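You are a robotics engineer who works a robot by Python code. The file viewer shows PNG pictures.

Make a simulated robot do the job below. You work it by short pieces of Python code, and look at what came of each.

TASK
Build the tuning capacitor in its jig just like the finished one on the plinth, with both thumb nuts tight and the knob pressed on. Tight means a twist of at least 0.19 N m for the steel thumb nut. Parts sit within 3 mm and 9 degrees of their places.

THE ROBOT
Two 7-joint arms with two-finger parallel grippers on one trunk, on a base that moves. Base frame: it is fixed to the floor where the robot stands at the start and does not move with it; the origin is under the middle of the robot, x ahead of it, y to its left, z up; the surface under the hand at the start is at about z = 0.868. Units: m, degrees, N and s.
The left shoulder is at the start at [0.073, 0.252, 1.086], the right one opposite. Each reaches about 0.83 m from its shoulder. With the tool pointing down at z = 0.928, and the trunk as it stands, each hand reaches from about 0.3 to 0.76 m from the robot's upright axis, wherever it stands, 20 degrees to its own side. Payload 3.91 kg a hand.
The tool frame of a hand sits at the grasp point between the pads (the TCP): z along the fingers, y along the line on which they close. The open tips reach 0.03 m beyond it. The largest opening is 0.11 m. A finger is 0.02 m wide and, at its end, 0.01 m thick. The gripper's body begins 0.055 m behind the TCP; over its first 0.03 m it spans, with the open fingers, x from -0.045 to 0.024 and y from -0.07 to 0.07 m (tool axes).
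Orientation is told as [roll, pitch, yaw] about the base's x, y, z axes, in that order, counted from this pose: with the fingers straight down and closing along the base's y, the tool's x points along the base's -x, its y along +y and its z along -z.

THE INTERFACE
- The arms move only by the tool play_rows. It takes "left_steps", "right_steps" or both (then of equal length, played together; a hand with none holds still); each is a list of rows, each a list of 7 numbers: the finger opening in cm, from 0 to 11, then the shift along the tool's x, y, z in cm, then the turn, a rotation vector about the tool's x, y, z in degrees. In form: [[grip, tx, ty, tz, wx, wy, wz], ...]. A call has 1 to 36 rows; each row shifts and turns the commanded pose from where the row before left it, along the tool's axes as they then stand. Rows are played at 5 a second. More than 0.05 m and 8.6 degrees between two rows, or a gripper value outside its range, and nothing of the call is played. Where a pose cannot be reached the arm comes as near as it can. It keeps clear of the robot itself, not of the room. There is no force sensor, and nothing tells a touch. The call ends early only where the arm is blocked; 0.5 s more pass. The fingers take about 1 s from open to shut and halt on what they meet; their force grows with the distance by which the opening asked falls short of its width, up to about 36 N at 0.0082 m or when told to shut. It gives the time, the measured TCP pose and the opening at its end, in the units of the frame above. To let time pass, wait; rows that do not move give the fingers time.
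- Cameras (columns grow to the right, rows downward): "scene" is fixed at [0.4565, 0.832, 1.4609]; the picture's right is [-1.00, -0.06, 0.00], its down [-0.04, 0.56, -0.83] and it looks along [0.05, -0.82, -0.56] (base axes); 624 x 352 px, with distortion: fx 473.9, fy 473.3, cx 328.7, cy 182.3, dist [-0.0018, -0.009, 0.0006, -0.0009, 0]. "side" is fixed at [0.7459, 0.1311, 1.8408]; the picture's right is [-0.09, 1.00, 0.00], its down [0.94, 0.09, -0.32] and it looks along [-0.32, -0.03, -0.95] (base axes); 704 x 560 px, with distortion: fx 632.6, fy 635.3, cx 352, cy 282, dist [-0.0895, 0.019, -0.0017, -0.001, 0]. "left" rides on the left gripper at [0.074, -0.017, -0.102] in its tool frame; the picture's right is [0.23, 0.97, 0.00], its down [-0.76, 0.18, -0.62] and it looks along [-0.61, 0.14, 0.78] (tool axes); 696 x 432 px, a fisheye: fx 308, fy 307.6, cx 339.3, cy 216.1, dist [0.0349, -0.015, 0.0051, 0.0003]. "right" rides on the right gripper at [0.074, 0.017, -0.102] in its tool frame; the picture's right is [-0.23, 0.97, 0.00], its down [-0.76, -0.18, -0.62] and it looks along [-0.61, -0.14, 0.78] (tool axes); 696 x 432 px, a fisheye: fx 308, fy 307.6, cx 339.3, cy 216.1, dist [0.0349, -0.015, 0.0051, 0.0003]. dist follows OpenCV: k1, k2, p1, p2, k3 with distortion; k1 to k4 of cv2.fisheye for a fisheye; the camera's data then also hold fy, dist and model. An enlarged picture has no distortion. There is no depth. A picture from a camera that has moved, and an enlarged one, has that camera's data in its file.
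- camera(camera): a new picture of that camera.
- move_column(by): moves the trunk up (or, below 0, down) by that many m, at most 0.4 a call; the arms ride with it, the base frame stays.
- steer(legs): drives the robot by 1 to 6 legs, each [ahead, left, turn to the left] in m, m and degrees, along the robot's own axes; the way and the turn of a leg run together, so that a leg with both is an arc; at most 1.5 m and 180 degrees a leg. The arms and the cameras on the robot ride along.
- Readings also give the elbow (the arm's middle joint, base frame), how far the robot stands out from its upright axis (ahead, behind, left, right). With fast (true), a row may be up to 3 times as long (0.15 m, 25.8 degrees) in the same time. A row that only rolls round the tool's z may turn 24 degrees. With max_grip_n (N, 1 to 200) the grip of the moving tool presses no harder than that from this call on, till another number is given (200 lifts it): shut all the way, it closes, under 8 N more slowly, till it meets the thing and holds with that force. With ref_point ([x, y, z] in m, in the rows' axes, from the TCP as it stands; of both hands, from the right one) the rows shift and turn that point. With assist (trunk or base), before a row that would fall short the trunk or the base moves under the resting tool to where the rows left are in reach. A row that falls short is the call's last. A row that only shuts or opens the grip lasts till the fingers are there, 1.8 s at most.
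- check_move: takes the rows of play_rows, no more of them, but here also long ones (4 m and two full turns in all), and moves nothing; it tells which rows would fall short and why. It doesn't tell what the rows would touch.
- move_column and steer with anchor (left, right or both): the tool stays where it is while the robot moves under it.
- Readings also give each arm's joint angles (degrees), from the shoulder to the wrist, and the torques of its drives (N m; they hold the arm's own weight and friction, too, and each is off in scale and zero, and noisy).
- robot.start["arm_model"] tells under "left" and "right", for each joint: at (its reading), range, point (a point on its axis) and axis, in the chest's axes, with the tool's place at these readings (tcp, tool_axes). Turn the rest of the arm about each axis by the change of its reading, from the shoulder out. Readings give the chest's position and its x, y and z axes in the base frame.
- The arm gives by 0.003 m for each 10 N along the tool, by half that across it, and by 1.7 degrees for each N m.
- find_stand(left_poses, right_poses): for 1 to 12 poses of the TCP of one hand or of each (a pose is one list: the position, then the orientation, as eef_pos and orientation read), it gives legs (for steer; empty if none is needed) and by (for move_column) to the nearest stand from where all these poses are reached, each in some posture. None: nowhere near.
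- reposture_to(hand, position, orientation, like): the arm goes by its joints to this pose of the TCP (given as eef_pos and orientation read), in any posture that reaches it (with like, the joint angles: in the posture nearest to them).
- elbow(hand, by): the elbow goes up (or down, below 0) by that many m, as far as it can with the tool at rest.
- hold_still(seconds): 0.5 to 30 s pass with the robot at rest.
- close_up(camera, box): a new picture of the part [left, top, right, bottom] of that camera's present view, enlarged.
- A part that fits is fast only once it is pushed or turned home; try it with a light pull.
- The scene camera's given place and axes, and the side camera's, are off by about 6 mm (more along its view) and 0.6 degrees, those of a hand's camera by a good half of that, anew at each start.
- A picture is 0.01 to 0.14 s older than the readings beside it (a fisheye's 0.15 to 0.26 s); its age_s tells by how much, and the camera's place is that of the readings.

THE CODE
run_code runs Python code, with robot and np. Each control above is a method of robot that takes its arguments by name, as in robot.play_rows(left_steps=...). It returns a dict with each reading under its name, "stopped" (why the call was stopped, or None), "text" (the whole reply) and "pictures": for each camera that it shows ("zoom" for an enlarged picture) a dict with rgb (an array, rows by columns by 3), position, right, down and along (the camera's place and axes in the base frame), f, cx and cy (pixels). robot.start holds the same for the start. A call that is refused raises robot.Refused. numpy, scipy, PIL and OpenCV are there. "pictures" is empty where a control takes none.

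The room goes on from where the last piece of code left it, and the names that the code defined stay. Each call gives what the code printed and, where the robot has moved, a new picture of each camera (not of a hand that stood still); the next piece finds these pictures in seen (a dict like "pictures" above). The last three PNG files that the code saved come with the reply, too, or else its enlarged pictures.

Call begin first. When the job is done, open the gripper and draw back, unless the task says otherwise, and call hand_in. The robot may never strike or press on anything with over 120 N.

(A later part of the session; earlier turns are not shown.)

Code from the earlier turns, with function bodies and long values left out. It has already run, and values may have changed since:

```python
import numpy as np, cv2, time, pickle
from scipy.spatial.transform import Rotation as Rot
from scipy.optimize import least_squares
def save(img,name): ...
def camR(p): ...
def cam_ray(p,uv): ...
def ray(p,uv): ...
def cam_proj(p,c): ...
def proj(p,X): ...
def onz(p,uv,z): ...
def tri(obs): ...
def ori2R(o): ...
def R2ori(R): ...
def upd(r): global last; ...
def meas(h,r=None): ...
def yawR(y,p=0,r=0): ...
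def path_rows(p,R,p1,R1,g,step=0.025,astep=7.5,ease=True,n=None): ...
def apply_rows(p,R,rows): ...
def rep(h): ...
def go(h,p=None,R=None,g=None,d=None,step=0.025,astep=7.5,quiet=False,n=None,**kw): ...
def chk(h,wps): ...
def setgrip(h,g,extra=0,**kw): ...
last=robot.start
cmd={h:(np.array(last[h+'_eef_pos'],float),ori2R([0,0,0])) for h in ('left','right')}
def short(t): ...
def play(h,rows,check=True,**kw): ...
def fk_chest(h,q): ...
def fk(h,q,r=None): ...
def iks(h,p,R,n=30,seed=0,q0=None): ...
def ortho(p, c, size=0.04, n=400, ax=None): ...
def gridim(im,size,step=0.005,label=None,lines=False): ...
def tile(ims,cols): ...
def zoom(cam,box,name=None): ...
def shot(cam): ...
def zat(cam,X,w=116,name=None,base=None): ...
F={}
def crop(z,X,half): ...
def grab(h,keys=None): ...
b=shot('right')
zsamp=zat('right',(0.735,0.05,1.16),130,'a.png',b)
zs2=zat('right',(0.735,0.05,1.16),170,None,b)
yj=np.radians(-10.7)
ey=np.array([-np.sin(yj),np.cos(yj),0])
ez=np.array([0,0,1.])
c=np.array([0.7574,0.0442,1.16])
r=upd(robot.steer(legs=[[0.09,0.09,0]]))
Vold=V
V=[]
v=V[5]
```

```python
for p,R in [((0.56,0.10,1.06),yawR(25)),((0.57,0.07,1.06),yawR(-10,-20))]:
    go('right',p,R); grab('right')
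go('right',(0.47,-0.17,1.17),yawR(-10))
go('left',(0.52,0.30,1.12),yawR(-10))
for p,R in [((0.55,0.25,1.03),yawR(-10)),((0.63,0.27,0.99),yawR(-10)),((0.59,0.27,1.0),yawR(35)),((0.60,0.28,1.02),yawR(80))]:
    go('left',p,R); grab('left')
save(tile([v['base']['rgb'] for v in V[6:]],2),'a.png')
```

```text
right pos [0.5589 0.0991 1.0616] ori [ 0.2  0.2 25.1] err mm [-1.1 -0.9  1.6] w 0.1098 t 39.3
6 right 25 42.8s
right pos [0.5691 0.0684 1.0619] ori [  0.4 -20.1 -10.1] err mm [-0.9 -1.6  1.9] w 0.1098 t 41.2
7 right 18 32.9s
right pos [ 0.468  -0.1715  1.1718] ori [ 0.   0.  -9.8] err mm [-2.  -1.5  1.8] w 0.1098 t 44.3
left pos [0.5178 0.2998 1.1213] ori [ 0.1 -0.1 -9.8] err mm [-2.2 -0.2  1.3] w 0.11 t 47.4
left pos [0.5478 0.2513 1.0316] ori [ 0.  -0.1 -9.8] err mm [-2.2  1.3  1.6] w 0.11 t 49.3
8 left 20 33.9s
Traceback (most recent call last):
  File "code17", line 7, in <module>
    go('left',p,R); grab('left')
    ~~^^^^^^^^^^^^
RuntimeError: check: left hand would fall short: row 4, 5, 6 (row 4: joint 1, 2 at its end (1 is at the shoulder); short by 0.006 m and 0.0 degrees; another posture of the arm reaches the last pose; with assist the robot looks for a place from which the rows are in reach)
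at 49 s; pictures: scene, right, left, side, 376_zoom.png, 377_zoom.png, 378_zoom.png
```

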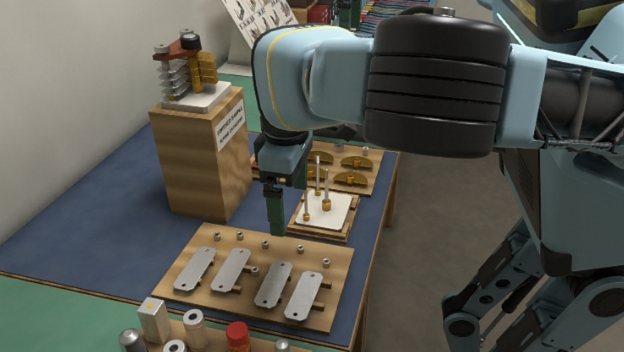

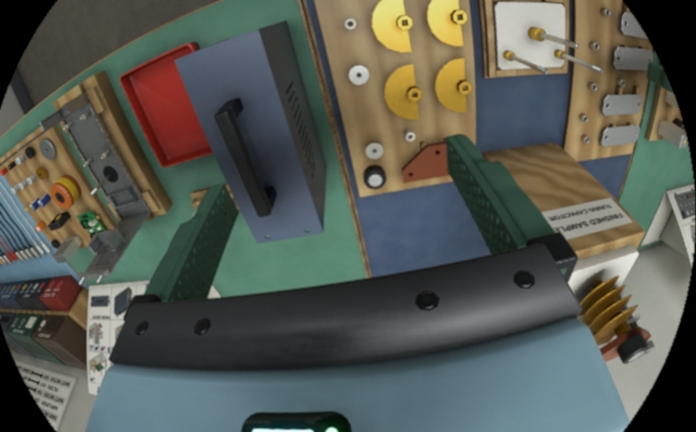

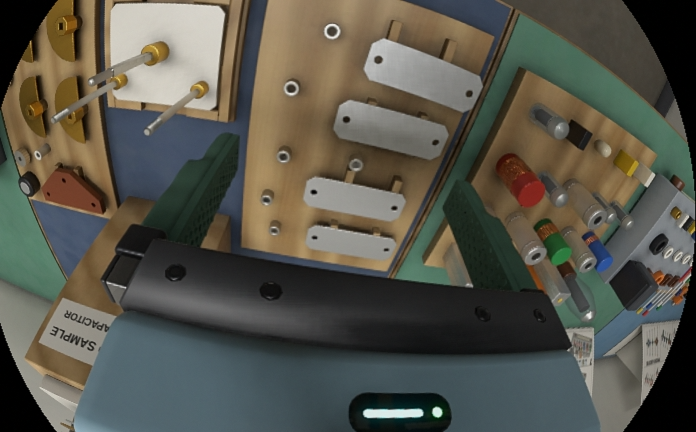

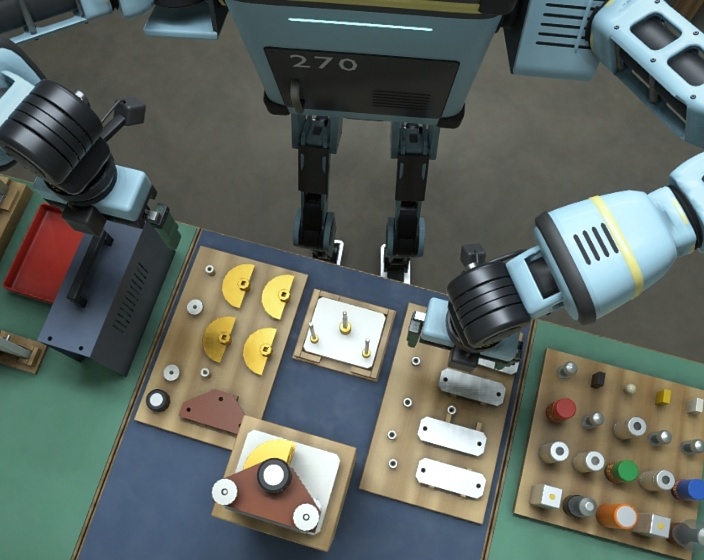

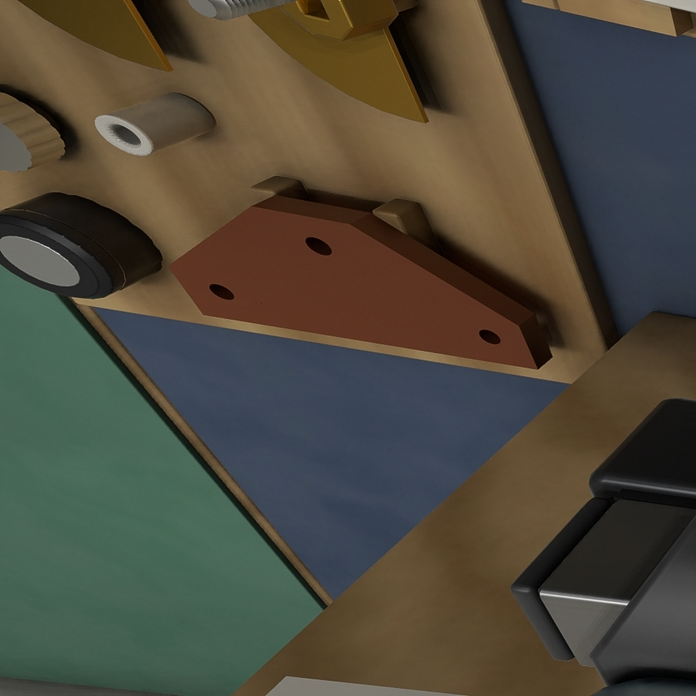

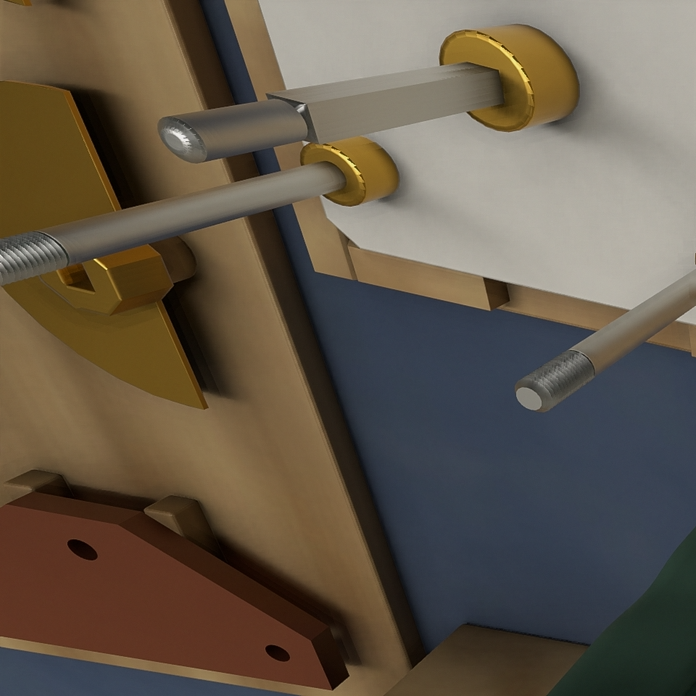

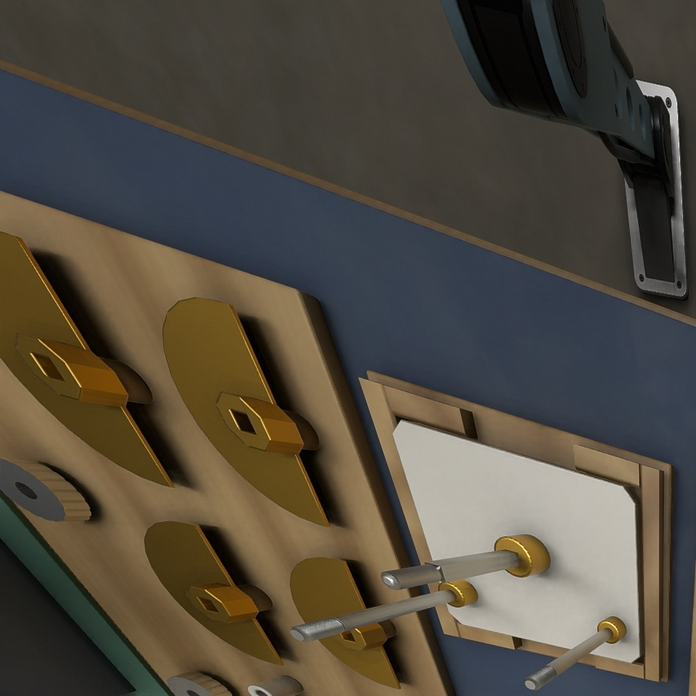

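```python
for p,R in [((0.53,0.10,1.05),yawR(80)),((0.55,0.09,1.05),yawR(35)),((0.54,0.09,1.05),yawR(-10)),((0.53,0.0,1.06),yawR(-10)),((0.56,0.13,1.06),yawR(-10,-20))]:
    go('left',p,R); grab('left')
go('left',(0.42,0.40,1.25),yawR(0))
go('right',(0.42,-0.25,1.25),yawR(0))
grab('side'); grab('scene')
pickle.dump((V,Vold,F),open('/workdir/V.pkl','wb'))
save(tile([v['base']['rgb'] for v in V[12:17]],2),'a.png')
```

```text
Traceback (most recent call last):
  File "code18", line 3, in <module>
    go('left',p,R); grab('left')
    ~~^^^^^^^^^^^^
RuntimeError: check: left hand would fall short: row 4, 5, 6, 7, 8, 9, 10, 11, 12, 13 (row 4: joint 1, 2 at its end (1 is at the shoulder); short by 0.009 m and 4.0 degrees; another posture of the arm reaches the last pose; with assist the robot looks for a place from which the rows are in reach)
at 49 s; pictures: scene, side
```

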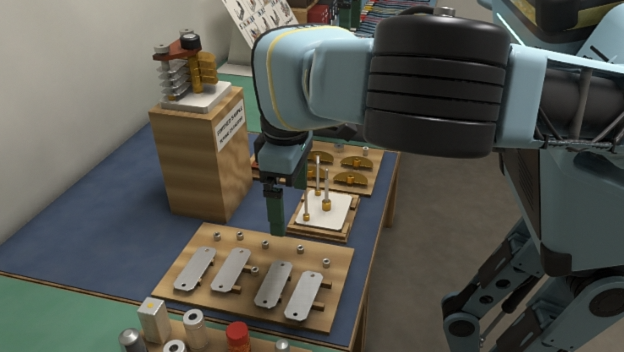

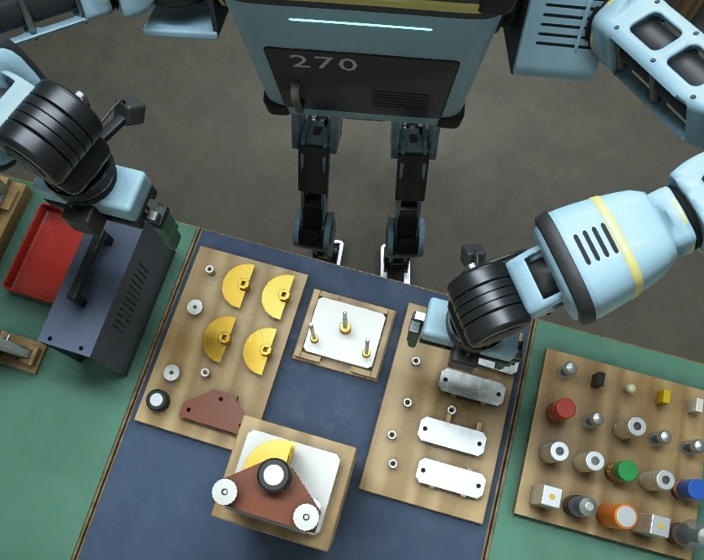

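```python
print(last['left_joint angles'], last['right_joint angles'], last['left_elbow'])
sol=iks('left',np.array([0.5,0.32,1.15]),yawR(10),n=40)
for q in sorted(sol,key=lambda q:q[1]): print(np.round(q), fk('left',q)[2][3])
```

```text
[-53.5, 146.7, 61.1, 105.0, -76.4, 69.9, -125.1] [121.2, 57.7, -83.9, 119.8, -72.5, 102.6, -105.7] [0.3946, 0.5005, 1.3171]
[ 164.   34. -146.  114.  130.  -64.   57.] [0.289  0.512  1.4577]
[ 160.   38. -140.  114.  126.  -68.   61.] [0.2961 0.5296 1.4378]
[  98.   47.  -60.  114.  -84.  115. -103.] [0.3658 0.5653 1.2093]
[ 103.   49.  -67.  114.   98. -110.   77.] [0.3604 0.5718 1.2291]
[ 104.   49.  -67.  114.   98. -110.   77.] [0.3597 0.5724 1.2314]
[ 106.   49.  -70.  114.   99. -108.   77.] [0.3577 0.5742 1.2385]
[ 106.   49.  -70.  114.   99. -108.   77.] [0.3576 0.5743 1.2388]
[ 128.   51.  -98.  114.  -73.   93. -107.] [0.3354 0.5797 1.3144]
[ 128.   51.  -98.  114.  -73.   93. -107.] [0.3355 0.5799 1.3136]
[ 125.   51.  -93.  114.  -74.   96. -106.] [0.3391 0.5806 1.3019]
[-41. 131.  68. 114. 112. -86.  70.] [0.324  0.5733 1.3512]
[-37. 132.  63. 114. 114. -83.  69.] [0.3195 0.5689 1.3657]
[ -35.  133.   61.  114.  -65.   82. -111.] [0.3172 0.5664 1.3729]
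[-23. 139.  45. 114. 122. -72.  63.] [0.3011 0.5421 1.4213]
[-22. 141.  43. 114. 124. -70.  62.] [0.2987 0.5359 1.4297]
[-17. 146.  35. 114. 130. -64.  57.] [0.2898 0.5141 1.4555]
at 49 s; pictures: none, as the robot has not moved
```

```python
go('left',(0.48,0.36,1.22),yawR(10))
print(last['left_joint angles'])
r=upd(robot.reposture_to(hand='left',position=[0.48,0.36,1.22],orientation=[0,0,10],like=[125,50,-88,114,-75,100,-106])); print(r['text'])
cmd['left']=meas('left')
```

```text
left pos [0.4774 0.3626 1.2184] ori [0.1 0.1 9.7] err mm [-2.6  2.6 -1.6] w 0.11 t 52.0
[-26.0, 126.4, 64.0, 113.2, -59.7, 93.2, -116.3]
time: 58.5
left_eef_pos: [0.4796, 0.361, 1.2201]
left_orientation: [-0.2, -0.2, 10.1]
left_grip_width: 0.11
left_joint angles: [130.9, 56.1, -87.1, 112.8, -67.2, 105.7, -109.6]
left_joint torques: [13.07, -3.38, 6.22, -2.51, -0.14, -0.24, 0.01]
left_elbow: [0.3084, 0.6011, 1.3167]
right_eef_pos: [0.4679, -0.1716, 1.1722]
right_orientation: [-0.1, -0.1, -9.8]
right_grip_width: 0.1098
right_joint angles: [121.8, 57.7, -83.3, 119.9, -72.1, 103.1, -105.5]
right_joint torques: [13.35, -3.3, 8.4, -2.47, 0.19, 0.0, -0.1]
right_elbow: [0.3156, -0.4265, 1.2825]
trunk travel left (down, up): [-0.479, 0.035]
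robot x, y, heading: [0.0893, 0.0874, 0.1]
stands out: [0.441, 0.28, 0.579, 0.585]
chest position: [0.1008, 0.0899, 1.2302]
chest axes: [[0.9627, 0.0, -0.2706], [0.0, 1.0, 0.0001], [0.2706, -0.0001, 0.9627]]
at 58 s; pictures: scene, left, side
```

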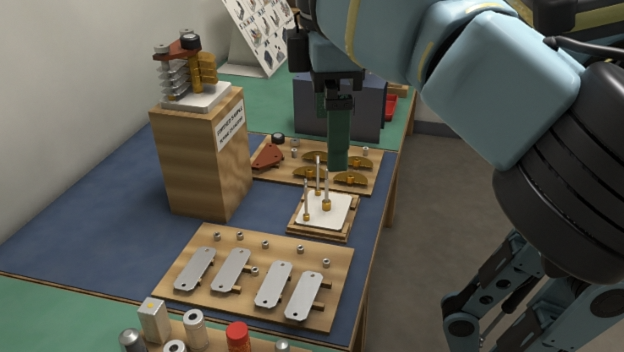

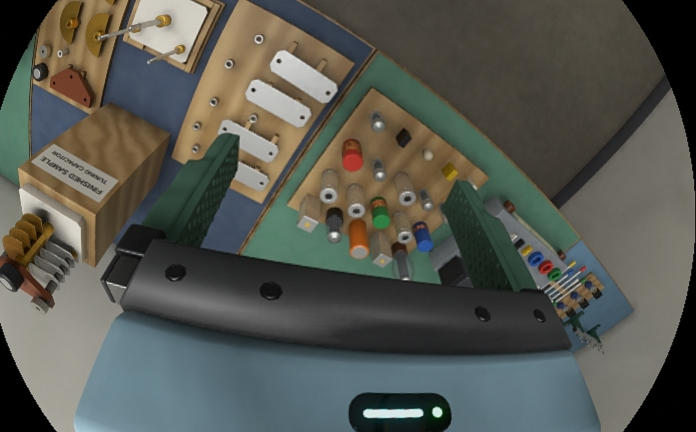

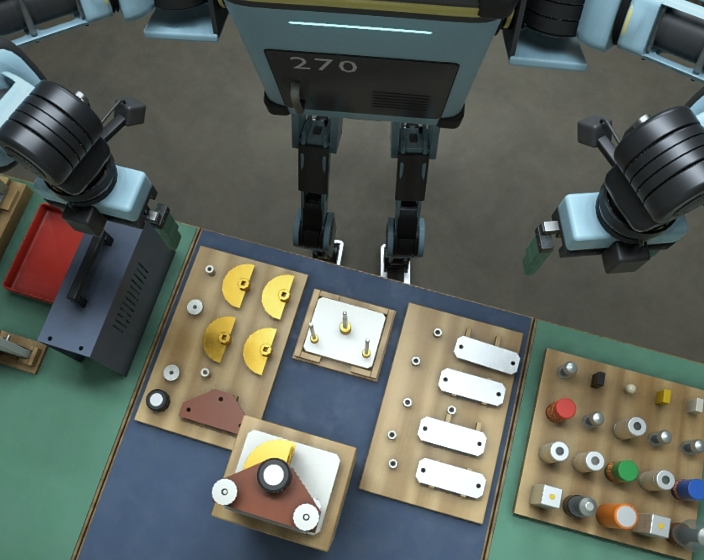

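```python
cmd['left']=(np.array([0.48,0.36,1.22]),yawR(10))
go('left',(0.58,0.28,1.08),yawR(0))
for p,R in [((0.63,0.27,0.99),yawR(-10)),((0.59,0.27,1.0),yawR(35)),((0.60,0.28,1.03),yawR(80)),((0.53,0.10,1.06),yawR(80)),((0.55,0.09,1.05),yawR(35)),((0.54,0.09,1.05),yawR(-10)),((0.53,0.02,1.06),yawR(-10)),((0.56,0.13,1.06),yawR(-10,-20))]:
    go('left',p,R); grab('left',None if p[1]<0.2 else [k for k in F if k[0] in 'shp']); print(last['left_joint angles'])
go('left',(0.46,0.38,1.27),yawR(10))
grab('side'); grab('scene')
pickle.dump((V,Vold,F),open('/workdir/V.pkl','wb'))
save(tile([v['base']['rgb'] for v in V[9:17]],2),'a.png')
```

```text
left pos [0.5803 0.2806 1.0784] ori [0.2 0.1 0.3] err mm [ 0.3  0.6 -1.6] w 0.11 t 60.9
left pos [0.6307 0.2683 0.9899] ori [  0.1   0.  -10. ] err mm [ 0.7 -1.7 -0.1] w 0.11 t 62.7
9 left 10 18.1s
[105.5, 31.7, -97.7, 83.8, -89.3, 82.3, -137.9]
left pos [0.5902 0.2709 0.9988] ori [ 0.2  0.  35.4] err mm [ 0.2  0.9 -1.2] w 0.11 t 64.6
10 left 12 23.8s
[107.2, 36.2, -98.3, 95.0, -89.3, 82.8, -86.0]
left pos [0.6011 0.2795 1.0304] ori [ 0.  -0.1 79.9] err mm [ 1.1 -0.5  0.4] w 0.11 t 66.6
11 left 11 24.5s
[110.2, 36.6, -97.6, 92.9, -86.4, 85.2, -44.3]
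left pos [0.5284 0.1001 1.0594] ori [ 0.1 -0.1 79.8] err mm [-1.6  0.1 -0.6] w 0.11 t 69.0
12 left 17 33.8s
[112.8, 14.6, -94.5, 95.1, -83.1, 86.9, -20.2]
left pos [0.5507 0.0911 1.0493] ori [ 0.4  0.1 34.6] err mm [ 0.7  1.1 -0.7] w 0.11 t 71.0
13 left 19 37.7s
[110.1, 11.9, -93.3, 88.9, -85.3, 87.9, -68.6]
left pos [0.5399 0.0894 1.0501] ori [ 0.2  0.1 -9.9] err mm [-0.1 -0.6  0.1] w 0.11 t 72.9
14 left 26 49.2s
[109.5, 12.5, -92.6, 91.5, -86.2, 88.3, -111.0]
left pos [0.5312 0.0186 1.0599] ori [ 0.2  0.1 -9.9] err mm [ 1.2 -1.4 -0.1] w 0.11 t 74.3
15 left 26 46.8s
[110.1, 1.0, -91.4, 81.8, -85.2, 89.5, -109.0]
left pos [0.5601 0.1297 1.06  ] ori [ -0.1 -20.1  -9.8] err mm [ 0.1 -0.3  0. ] w 0.11 t 76.1
16 left 23 39.2s
[113.0, 22.7, -96.3, 107.5, -104.0, 79.5, -102.9]
left pos [0.4583 0.3792 1.2699] ori [-0.2  0.  10. ] err mm [-1.7 -0.8 -0.1] w 0.11 t 79.8
17 side 29 37.7s
18 scene 29 22.4s
at 80 s; pictures: scene, left, side, a.png
```

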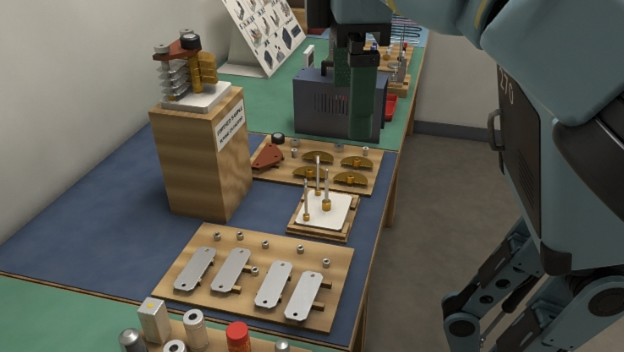

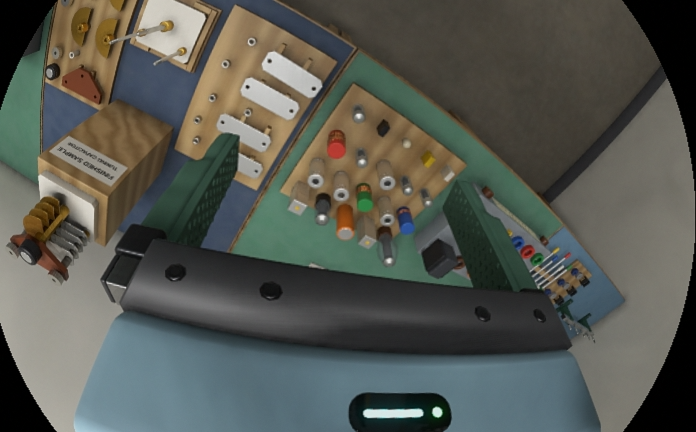

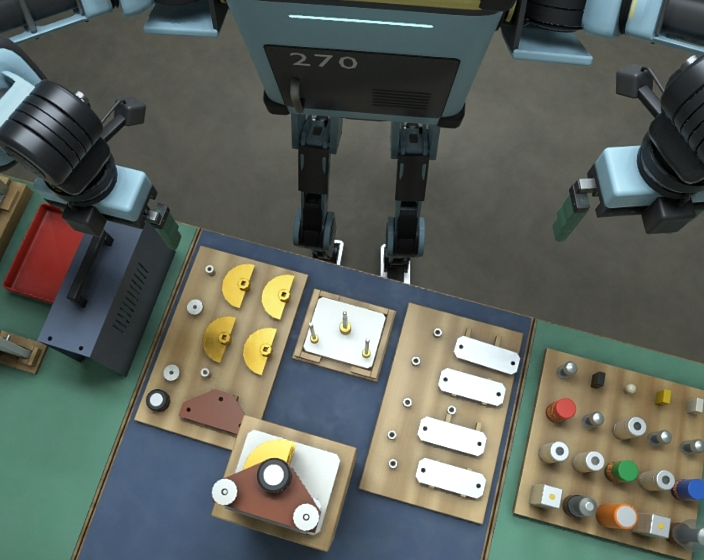

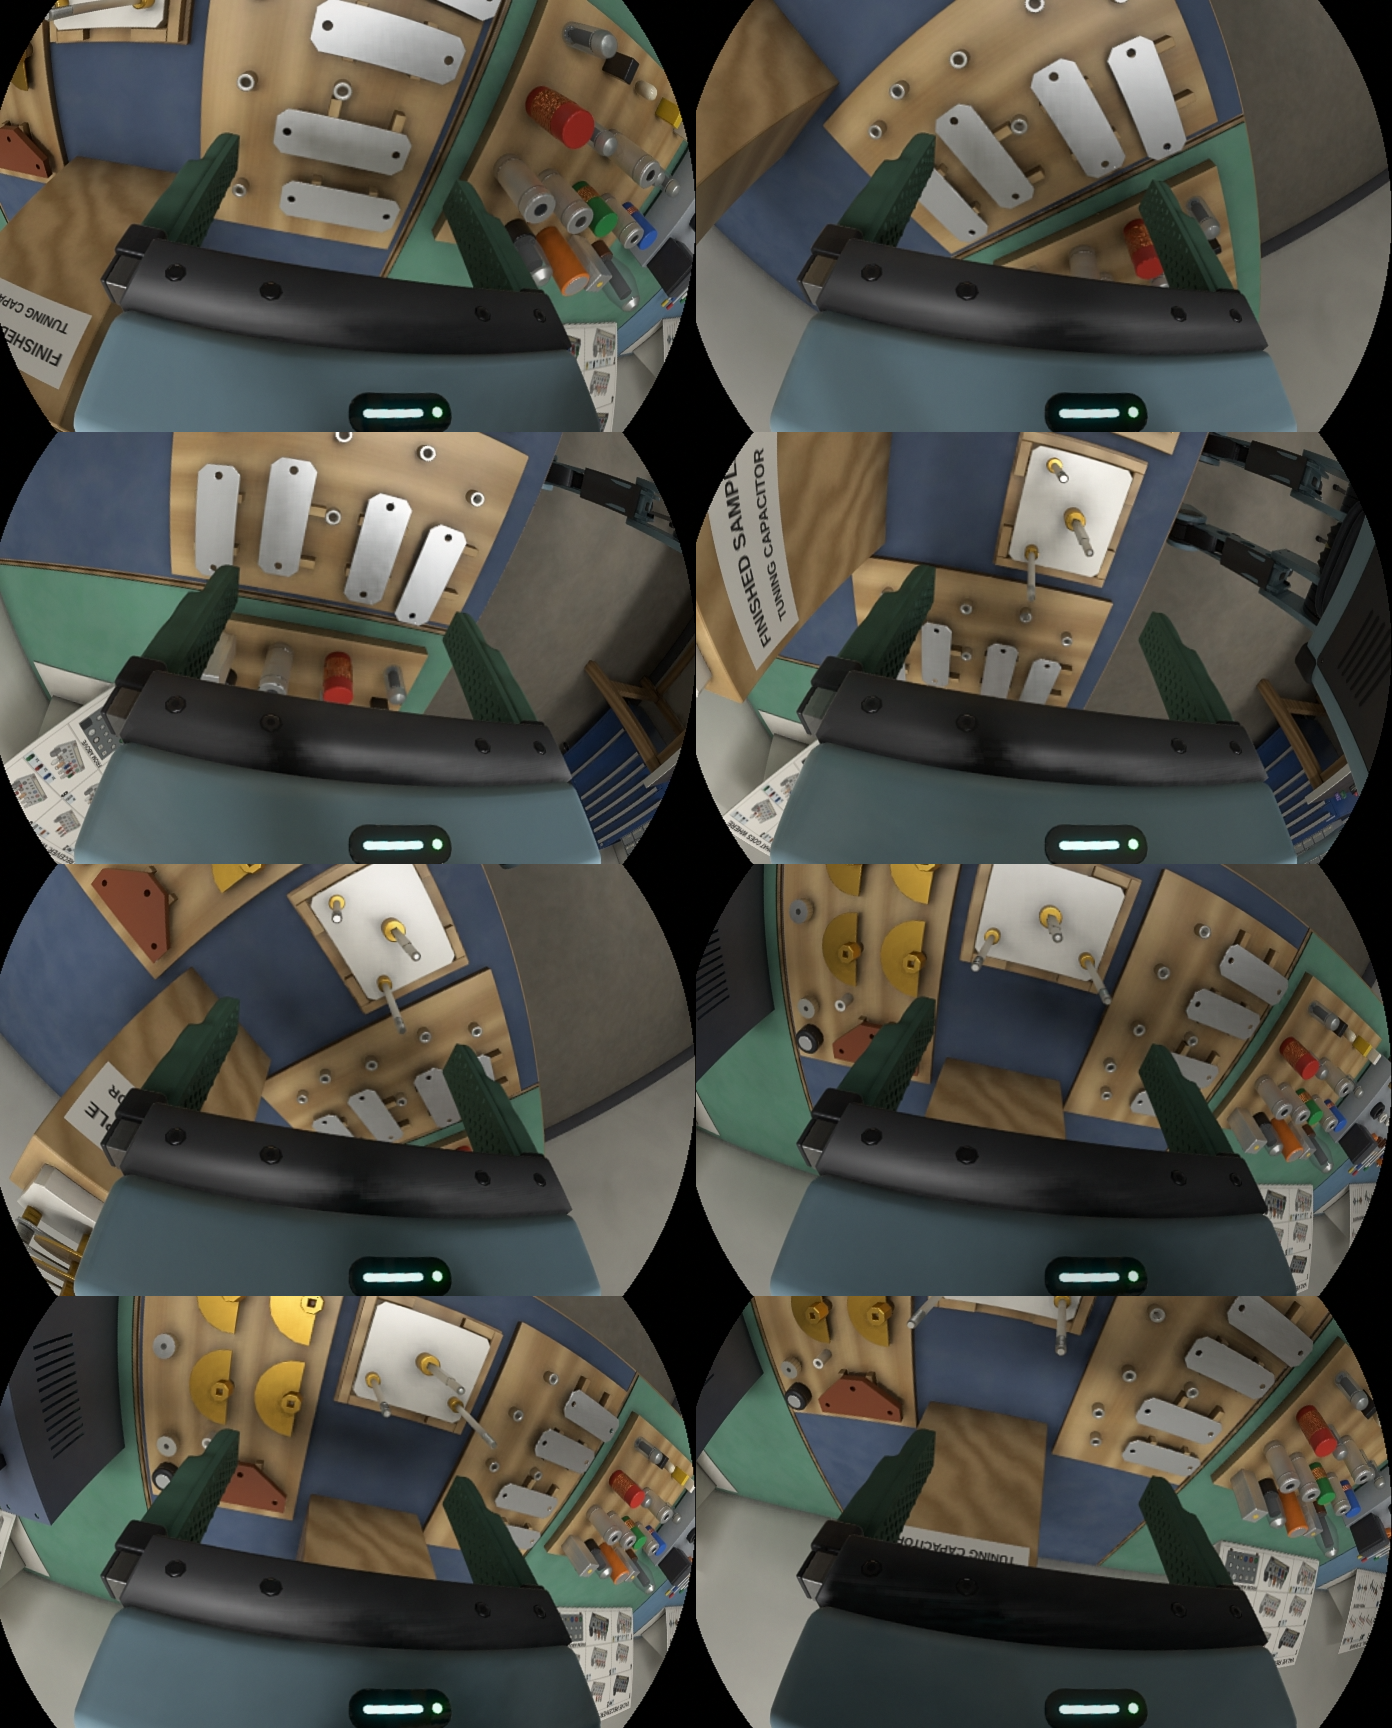

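```python
lib5 = r'''
from scipy import ndimage as ndi
def circ(r,n=72):
    a=np.arange(n)*2*np.pi/n; N=np.c_[np.cos(a),np.sin(a)]; return N*r,N
def poly(P,n=12,m=0.12):
    P=np.array(P,float); pts=[];N=[]
    for i in range(len(P)):
        a,b=P[i],P[(i+1)%len(P)]; d=(b-a)/np.linalg.norm(b-a)
        for t in np.linspace(m,1-m,n): pts.append(a+(b-a)*t); N.append([d[1],-d[0]])
    return np.array(pts),np.array(N)
def rot2(a): a=np.radians(a); return np.array([[np.cos(a),-np.sin(a)],[np.sin(a),np.cos(a)]])
def ngon(flat,k,yaw,n=12):
    r=flat/2/np.cos(np.pi/k); a=np.radians(yaw)+(np.arange(k)+.5)*2*np.pi/k
    return poly(np.c_[r*np.cos(a),r*np.sin(a)],n)
def cat(*s): return np.vstack([a for a,b in s]),np.vstack([b for a,b in s])
def detect(p,c,shape,search=0.004,res=1e-4,sig=1.5,show=False):
    # shape in world xy offsets (m). returns world point on plane z=c[2], score
    P,N=shape; size=2*(np.abs(P).max()+search+0.001); n=int(size/res)|1; size=n*res
    im=ortho(p,c,size,n); f=np.log(im.astype(np.float32)+12)
    gx=np.stack([ndi.gaussian_filter(f[...,i],sig,order=(1,0)) for i in range(3)],-1)
    gy=np.stack([ndi.gaussian_filter(f[...,i],sig,order=(0,1)) for i in range(3)],-1)
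    k=int(search/res); c0=(n-1)//2; S_=np.zeros((2*k+1,2*k+1),np.float32)
    for (px,py),(nx,ny) in zip(P,N):
        i=c0+px/res; j=c0+py/res; i0=int(np.floor(i)); j0=int(np.floor(j)); fi=i-i0; fj=j-j0
        a=gx[i0-k:i0+k+2,j0-k:j0+k+2]; b=gy[i0-k:i0+k+2,j0-k:j0+k+2]
        g=np.sqrt(((a*nx+b*ny)**2).sum(-1)); t=np.sqrt(((a*ny-b*nx)**2).sum(-1))
        g=np.sqrt(np.maximum(g-0.8*t,0))
        S_+=g[:-1,:-1]*(1-fi)*(1-fj)+g[1:,:-1]*fi*(1-fj)+g[:-1,1:]*(1-fi)*fj+g[1:,1:]*fi*fj
    S_/=len(P); i,j=np.unravel_index(S_.argmax(),S_.shape); sc=float(S_[i,j]); di=dj=0
    if 0<i<2*k and 0<j<2*k:
        di=0.5*(S_[i-1,j]-S_[i+1,j])/(S_[i-1,j]-2*S_[i,j]+S_[i+1,j]-1e-12); dj=0.5*(S_[i,j-1]-S_[i,j+1])/(S_[i,j-1]-2*S_[i,j]+S_[i,j+1]-1e-12)
    else: sc=0.0
    o=np.array([(i+di-k)*res,(j+dj-k)*res]); X=np.array([c[0]+o[0],c[1]+o[1],c[2]])
    if show:
        im=im.copy()
        for q in P[::2]: cv2.circle(im,(int(round((c0+(o[1]+q[1])/res)*8)),int(round((c0+(o[0]+q[0])/res)*8))),6,(255,0,0),-1,cv2.LINE_AA,3)
        return X,sc,im
    return X,sc
def withpose(z,pos,Rc):
    o=dict(z); o['position']=np.array(pos); o['right'],o['down'],o['along']=Rc[:,0],Rc[:,1],Rc[:,2]; return o
'''
open('/workdir/lib5.py','w').write(lib5); exec(lib5)
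def shape_of(k):
    if k.startswith('post'): return circ(0.00185)
    if k=='shaft': return circ(0.00275)
    if k=='knob': return circ(0.009)
    if k[0] in 'sl': return circ(0.0059)
    if k[0]=='h': return circ(0.0032)
    if k[0]=='n': return circ(0.003)
    if k[0]=='b': return circ(0.0031)
    if k[0]=='v': return ngon(0.0064,4,-10)
OBS={}
def run_det(pose_of,search,Fx):
    global OBS,IMS
    OBS={}; IMS={}
    for i,v in enumerate(V):
        pos,Rc=pose_of(i)
        for k,z in v['z'].items():
            zz=withpose(z,pos,Rc); X,sc,im=detect(zz,Fx[k],shape_of(k),search,show=True)
            d=Rc.T@(X-pos); IMS[i,k]=cv2.resize(im,(150,150),interpolation=cv2.INTER_AREA); cv2.putText(IMS[i,k],'%d %s %.2f'%(i,k,sc),(2,12),0,0.4,(255,255,0),1)
            if sc>0.1: OBS[i,k]=(d/np.linalg.norm(d),sc)
F0={k:F[k]+np.array([0,0,-0.006]) for k in F}
t0=time.time()
run_det(lambda i:(V[i]['base']['position'],camR(V[i]['base'])),0.012,F0)
print(time.time()-t0,len(OBS))
save(tile([IMS[k] for k in IMS if k[0] in (0,5,10)],10),'a.png')
```

```text
105.85554313659668 348
at 80 s; pictures: a.png
```

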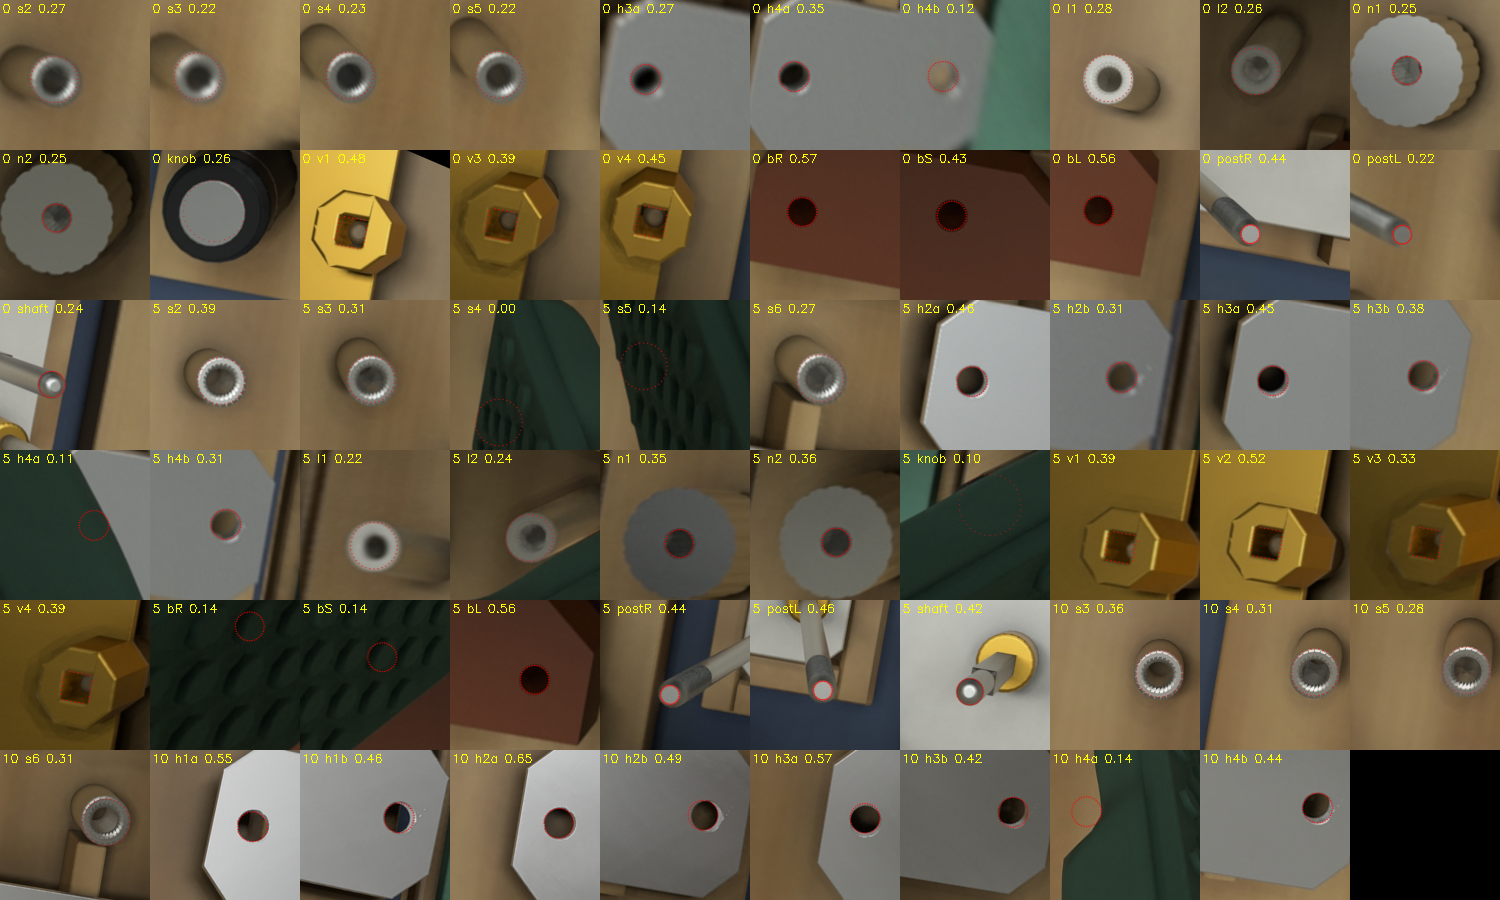

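```python
keys=list(F); nk=len(keys); nv=len(V)
def nominal(h):
    s=1 if h=='right' else -1
    L=[(v['meas'][1].T@(v['base']['position']-v['meas'][0]),v['meas'][1].T@camR(v['base'])) for v in V if v['h']==h]
    t=np.array([a for a,b in L]); Rm=Rot.from_matrix([b for a,b in L]).mean()
    print(h,t.mean(0),t.std(0)*1000, np.degrees((Rm.inv()*Rot.from_matrix([b for a,b in L])).as_rotvec()).std(0))
    return t.mean(0),Rm.as_matrix()
NOM={h:nominal(h) for h in cmd}
def unpack(x):
    Fx=x[:3*nk].reshape(nk,3); P=x[3*nk:3*nk+6*nv].reshape(nv,6); HE=x[3*nk+6*nv:].reshape(2,6); return Fx,P,HE
Fi=np.array([F0[k] for k in keys]); P0=np.array([v['base']['position'] for v in V]); Rb=np.array([camR(v['base']) for v in V])
def solve(x0,thr=0.2,fs=0.3):
    ob=[(i,keys.index(k),d) for (i,k),(d,sc) in OBS.items() if sc>thr]
    oi=np.array([o[0] for o in ob]); ok=np.array([o[1] for o in ob]); od=np.array([o[2] for o in ob])
    e1=np.cross(od,[0,1,0]); e1/=np.linalg.norm(e1,axis=1,keepdims=True); e2=np.cross(od,e1)
    def f(x,full=False):
        Fx,P,HE=unpack(x); X=Fi+Fx/1000; pos=P0+P[:,:3]/1000; Rc=Rb@Rot.from_rotvec(np.radians(P[:,3:])).as_matrix()
        c=np.einsum('nji,nj->ni',Rc[oi],X[ok]-pos[oi]); r=np.c_[(c*e1).sum(1),(c*e2).sum(1)]*1000
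        if full: return r,ob,X,pos,Rc
        rr=np.linalg.norm(r,axis=1,keepdims=True)+1e-9; r=r/rr*np.sqrt(np.log1p((rr/fs)**2))*fs/0.15
        out=[r.ravel()]
        for i,v in enumerate(V):
            if v['h'] in cmd:
                he=HE[0 if v['h']=='left' else 1]; t,Rm=NOM[v['h']]; t=t+he[:3]/1000; Rm=Rm@Rot.from_rotvec(np.radians(he[3:])).as_matrix()
                pt,Rt=v['meas']; Rtool=Rc[i]@Rm.T; ptool=pos[i]-Rtool@t
                out.append((ptool-pt)*1000/0.7); out.append(np.degrees(Rot.from_matrix(Rt.T@Rtool).as_rotvec())/0.12)
            else: out.append(P[i]/np.array([8,8,8,1,1,1]))
        out.append((HE/np.array([3,3,3,.4,.4,.4])).ravel()); out.append(Fx.ravel()/50)
        return np.concatenate(out)
    s=least_squares(f,x0,method='trf',max_nfev=40); return s.x,f(s.x,True)
x=np.zeros(3*nk+6*nv+12)
for fs in (5,1,0.3): x,(r,ob,X,pos,Rc)=solve(x,fs=fs)
e=np.linalg.norm(r,axis=1); print(np.percentile(e,[50,75,90,95]),len(e))
print(unpack(x)[2])
for k,Xk in zip(keys,X): print(k,Xk,end=' | ')
```

```text
left [ 0.075  -0.0168 -0.1024] [1.2944 0.9252 1.1229] [0.064  0.1154 0.0775]
right [ 0.0737  0.0172 -0.1013] [0.8213 0.9456 0.7366] [0.0423 0.0733 0.0696]
[0.0997 0.1862 0.3213 0.507 ] 311
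[[ 0.6975 -6.5856 -0.7898 -0.185   0.1656  0.2452]
 [ 0.5852  1.0864  1.7088  0.2674  0.2183  0.2438]]
s1 [0.4906 0.2394 0.8814] | s2 [0.5392 0.2079 0.8815] | s3 [0.6045 0.1991 0.8815] | s4 [0.6551 0.179  0.8815] | s5 [0.697  0.1839 0.8815] | s6 [0.6104 0.267  0.8818] | h1a [0.5112 0.2769 0.8834] | h1b [0.5301 0.3589 0.8836] | h2a [0.5649 0.255  0.8835] | h2b [0.5803 0.3376 0.8836] | h3a [0.6418 0.228  0.8835] | h3b [0.6573 0.3108 0.8836] | h4a [0.7029 0.2291 0.8835] | h4b [0.7185 0.312  0.8835] | l1 [ 0.4216 -0.1348  0.8892] | l2 [ 0.589  -0.1148  0.8892] | n1 [ 0.4857 -0.1498  0.8828] | n2 [ 0.5941 -0.1686  0.8829] | knob [ 0.6378 -0.183   0.887 ] | v1 [ 0.4423 -0.0756  0.8937] | v2 [ 0.455  -0.0085  0.8938] | v3 [ 0.5328 -0.0926  0.8938] | v4 [ 0.5455 -0.0257  0.8939] | bR [ 0.6483 -0.1312  0.8872] | bS [ 0.6272 -0.0842  0.8877] | bL [ 0.6639 -0.0484  0.8875] | postR [0.5204 0.0469 0.9765] | postL [0.5361 0.1296 0.9766] | shaft [0.4996 0.0936 0.9751] |
at 80 s; pictures: none, as the robot has not moved
```

```python
FX={k:X[i].copy() for i,k in enumerate(keys)}
def shape_of(k):
    if k.startswith('post'): return circ(0.00185)
    if k=='shaft': return circ(0.00275)
    if k=='knob': return circ(0.0096)
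    if k[0] in 'sl': return circ(0.0061)
    if k[0]=='h': return circ(0.0033)
    if k[0]=='n': return circ(0.0031)
    if k=='bS': return circ(0.00335)
    if k[0]=='b': return circ(0.0031)
    if k[0]=='v': return ngon(0.0066,4,-10.7)
run_det(lambda i:(pos[i],Rc[i]),0.002,FX)
for fs in (0.5,0.2): x,(r,ob,X,pos,Rc)=solve(x,thr=0.22,fs=fs)
e=np.linalg.norm(r,axis=1); print(np.percentile(e,[50,75,90,95]),len(e))
FX={k:X[i].copy() for i,k in enumerate(keys)}
HEx=unpack(x)[2]; HE={}
for j,h in enumerate(('left','right')):
    t,Rm=NOM[h]; HE[h]=(t+HEx[j,:3]/1000,Rm@Rot.from_rotvec(np.radians(HEx[j,3:])).as_matrix())
print(HEx)
for k in keys: print(k,FX[k],end=' | ')
print()
for i,v in enumerate(V):
    if v['h'] in cmd:
        t,Rm=HE[v['h']]; Rt=Rc[i]@Rm.T; pt=pos[i]-Rt@t
        tn,Rn=NOM[v['h']]; Rt2=Rb[i]@Rn.T; pt2=P0[i]-Rt2@tn
        print(i,v['h'][0],'true-cmd',np.round((pt-v['cmd'][0])*1000,1),np.round(np.degrees(Rot.from_matrix(Rt@v['cmd'][1].T).as_rotvec()),2),'true-meas',np.round((pt-v['meas'][0])*1000,1),np.round(np.degrees(Rot.from_matrix(Rt@v['meas'][1].T).as_rotvec()),2),'true-cam',np.round((pt-pt2)*1000,1))
FIX={V[i]['h']:(pos[i].copy(),Rc[i].copy()) for i in (17,18)}
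print(unpack(x)[1][17:])
pickle.dump((FX,HE,NOM,FIX),open('/workdir/cal.pkl','wb'))
```

```text
[0.0928 0.2617 0.8856 2.2242] 321
[[ 0.889  -6.5951  0.8508 -0.1342  0.1413  0.1923]
 [ 1.0277  1.6106  3.3669  0.1029 -0.0439  0.5406]]
s1 [0.4905 0.2393 0.8796] | s2 [0.539  0.2077 0.8796] | s3 [0.6043 0.1988 0.8796] | s4 [0.655  0.1785 0.8796] | s5 [0.6969 0.1834 0.8795] | s6 [0.6107 0.2666 0.8801] | h1a [0.5111 0.2769 0.8814] | h1b [0.5302 0.359  0.8814] | h2a [0.5648 0.2548 0.8814] | h2b [0.5804 0.3376 0.8814] | h3a [0.6418 0.2277 0.8814] | h3b [0.6574 0.3105 0.8815] | h4a [0.7029 0.2286 0.8814] | h4b [0.7186 0.3115 0.8814] | l1 [ 0.4206 -0.1354  0.8878] | l2 [ 0.5883 -0.1153  0.8882] | n1 [ 0.4848 -0.1503  0.8818] | n2 [ 0.5933 -0.1692  0.8818] | knob [ 0.6373 -0.1841  0.8857] | v1 [ 0.4413 -0.0759  0.8924] | v2 [ 0.4543 -0.0088  0.8922] | v3 [ 0.5321 -0.093   0.8925] | v4 [ 0.5449 -0.0262  0.8924] | bR [ 0.6476 -0.1319  0.8859] | bS [ 0.6269 -0.085   0.886 ] | bL [ 0.6634 -0.0491  0.8859] | postR [0.5201 0.0467 0.9748] | postL [0.5359 0.1295 0.9747] | shaft [0.4993 0.0936 0.9736] | 
0 r true-cmd [-2.1 -1.2  3.1] [-0.1  -0.13  0.36] true-meas [-0.5 -0.7  1.2] [0.03 0.05 0.36] true-cam [-0.6  0.7  0.5]
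1 r true-cmd [-2.1 -0.6  2.1] [-0.15 -0.07  0.32] true-meas [-0.3  0.9 -0.5] [-0.02  0.11  0.32] true-cam [-0.9 -0.5  0.5]
2 r true-cmd [-0.4 -0.1  1. ] [ 0.14 -0.32  0.27] true-meas [ 1.4  1.4 -0.1] [ 0.07 -0.01  0.47] true-cam [ 0.6  0.4 -0.4]
3 r true-cmd [-2.3 -5.2  0.1] [-0.13  0.08 -0.03] true-meas [-0.9 -4.1 -0.9] [-0.35  0.05 -0.03] true-cam [-0.9 -3.7 -0.6]
4 r true-cmd [-0.4 -1.4  2.3] [ 0.25 -0.27  0.74] true-meas [0.5 0.9 0.1] [ 0.07 -0.13  0.54] true-cam [ 0.5 -0.9 -1.3]
5 r true-cmd [-2.  -1.4  1.7] [ 0.15  0.14 -0.43] true-meas [ 0.  -0.5  0.5] [ 0.04  0.06 -0.33] true-cam [-1.1  0.3  0.6]
6 r true-cmd [-1.8 -0.9  1.8] [ 0.09  0.11 -1.48] true-meas [-0.7  0.   0.2] [-0.01 -0.16 -1.58] true-cam [-1.4  0.5  0.4]
7 r true-cmd [-0.6 -0.5  1.3] [ 0.43 -0.16  0.3 ] true-meas [ 0.3  1.1 -0.6] [0.08 0.01 0.26] true-cam [0.3 0.4 0.3]
8 l true-cmd [-1.6  2.1  0.4] [ 0.1  -0.05 -0.1 ] true-meas [ 0.6  0.8 -1.2] [ 0.11  0.05 -0.3 ] true-cam [0.8 0.8 0.5]
9 l true-cmd [ 0.3 -0.3 -0.1] [ 0.21  0.09 -0.24] true-meas [-0.4  1.4 -0. ] [ 0.11  0.11 -0.24] true-cam [0.7 1.3 0.7]
10 l true-cmd [ 0.6 -0.5 -0.9] [0.12 0.11 0.18] true-meas [ 0.4 -1.4  0.3] [-0.05 -0.   -0.22] true-cam [ 0.7  0.1 -1.4]
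11 l true-cmd [0.5 0.1 0. ] [ 0.12  0.1  -0.72] true-meas [-0.6  0.6 -0.4] [ 0.02  0.12 -0.62] true-cam [1.  0.1 0.9]
12 l true-cmd [-0.6  1.7  0.4] [ 0.18  0.07 -0.47] true-meas [1.  1.6 1. ] [ 0.07 -0.01 -0.27] true-cam [-0.5  0.1 -0.5]
13 l true-cmd [-0.1 -0.8 -0.8] [0.14 0.23 0.39] true-meas [-0.8 -1.9 -0.1] [-0.13 -0.08  0.79] true-cam [-0.4 -1.   0.1]
14 l true-cmd [-0.1 -1.3 -0.3] [ 0.15 -0.04  1.45] true-meas [-0.  -0.7 -0.4] [-0.06 -0.1   1.35] true-cam [-0.  -0.9 -0.2]
15 l true-cmd [1.1 0.8 0.6] [ 0.27  0.02 -0.04] true-meas [-0.1  2.2  0.7] [ 0.06 -0.04 -0.14] true-cam [ 0.9  0.  -0.6]
16 l true-cmd [ 0.2 -1.9  0.3] [-0.09 -0.11 -0.18] true-meas [ 0.1 -1.6  0.3] [ 0.02 -0.03 -0.35] true-cam [-2.3 -0.3 -0.3]
[[ 2.6073 -2.8851  8.3034 -0.0796 -0.0712  0.0221]
 [-1.1709  1.5537  1.9787 -0.5973  0.4924 -0.1626]]
at 80 s; pictures: none, as the robot has not moved
```

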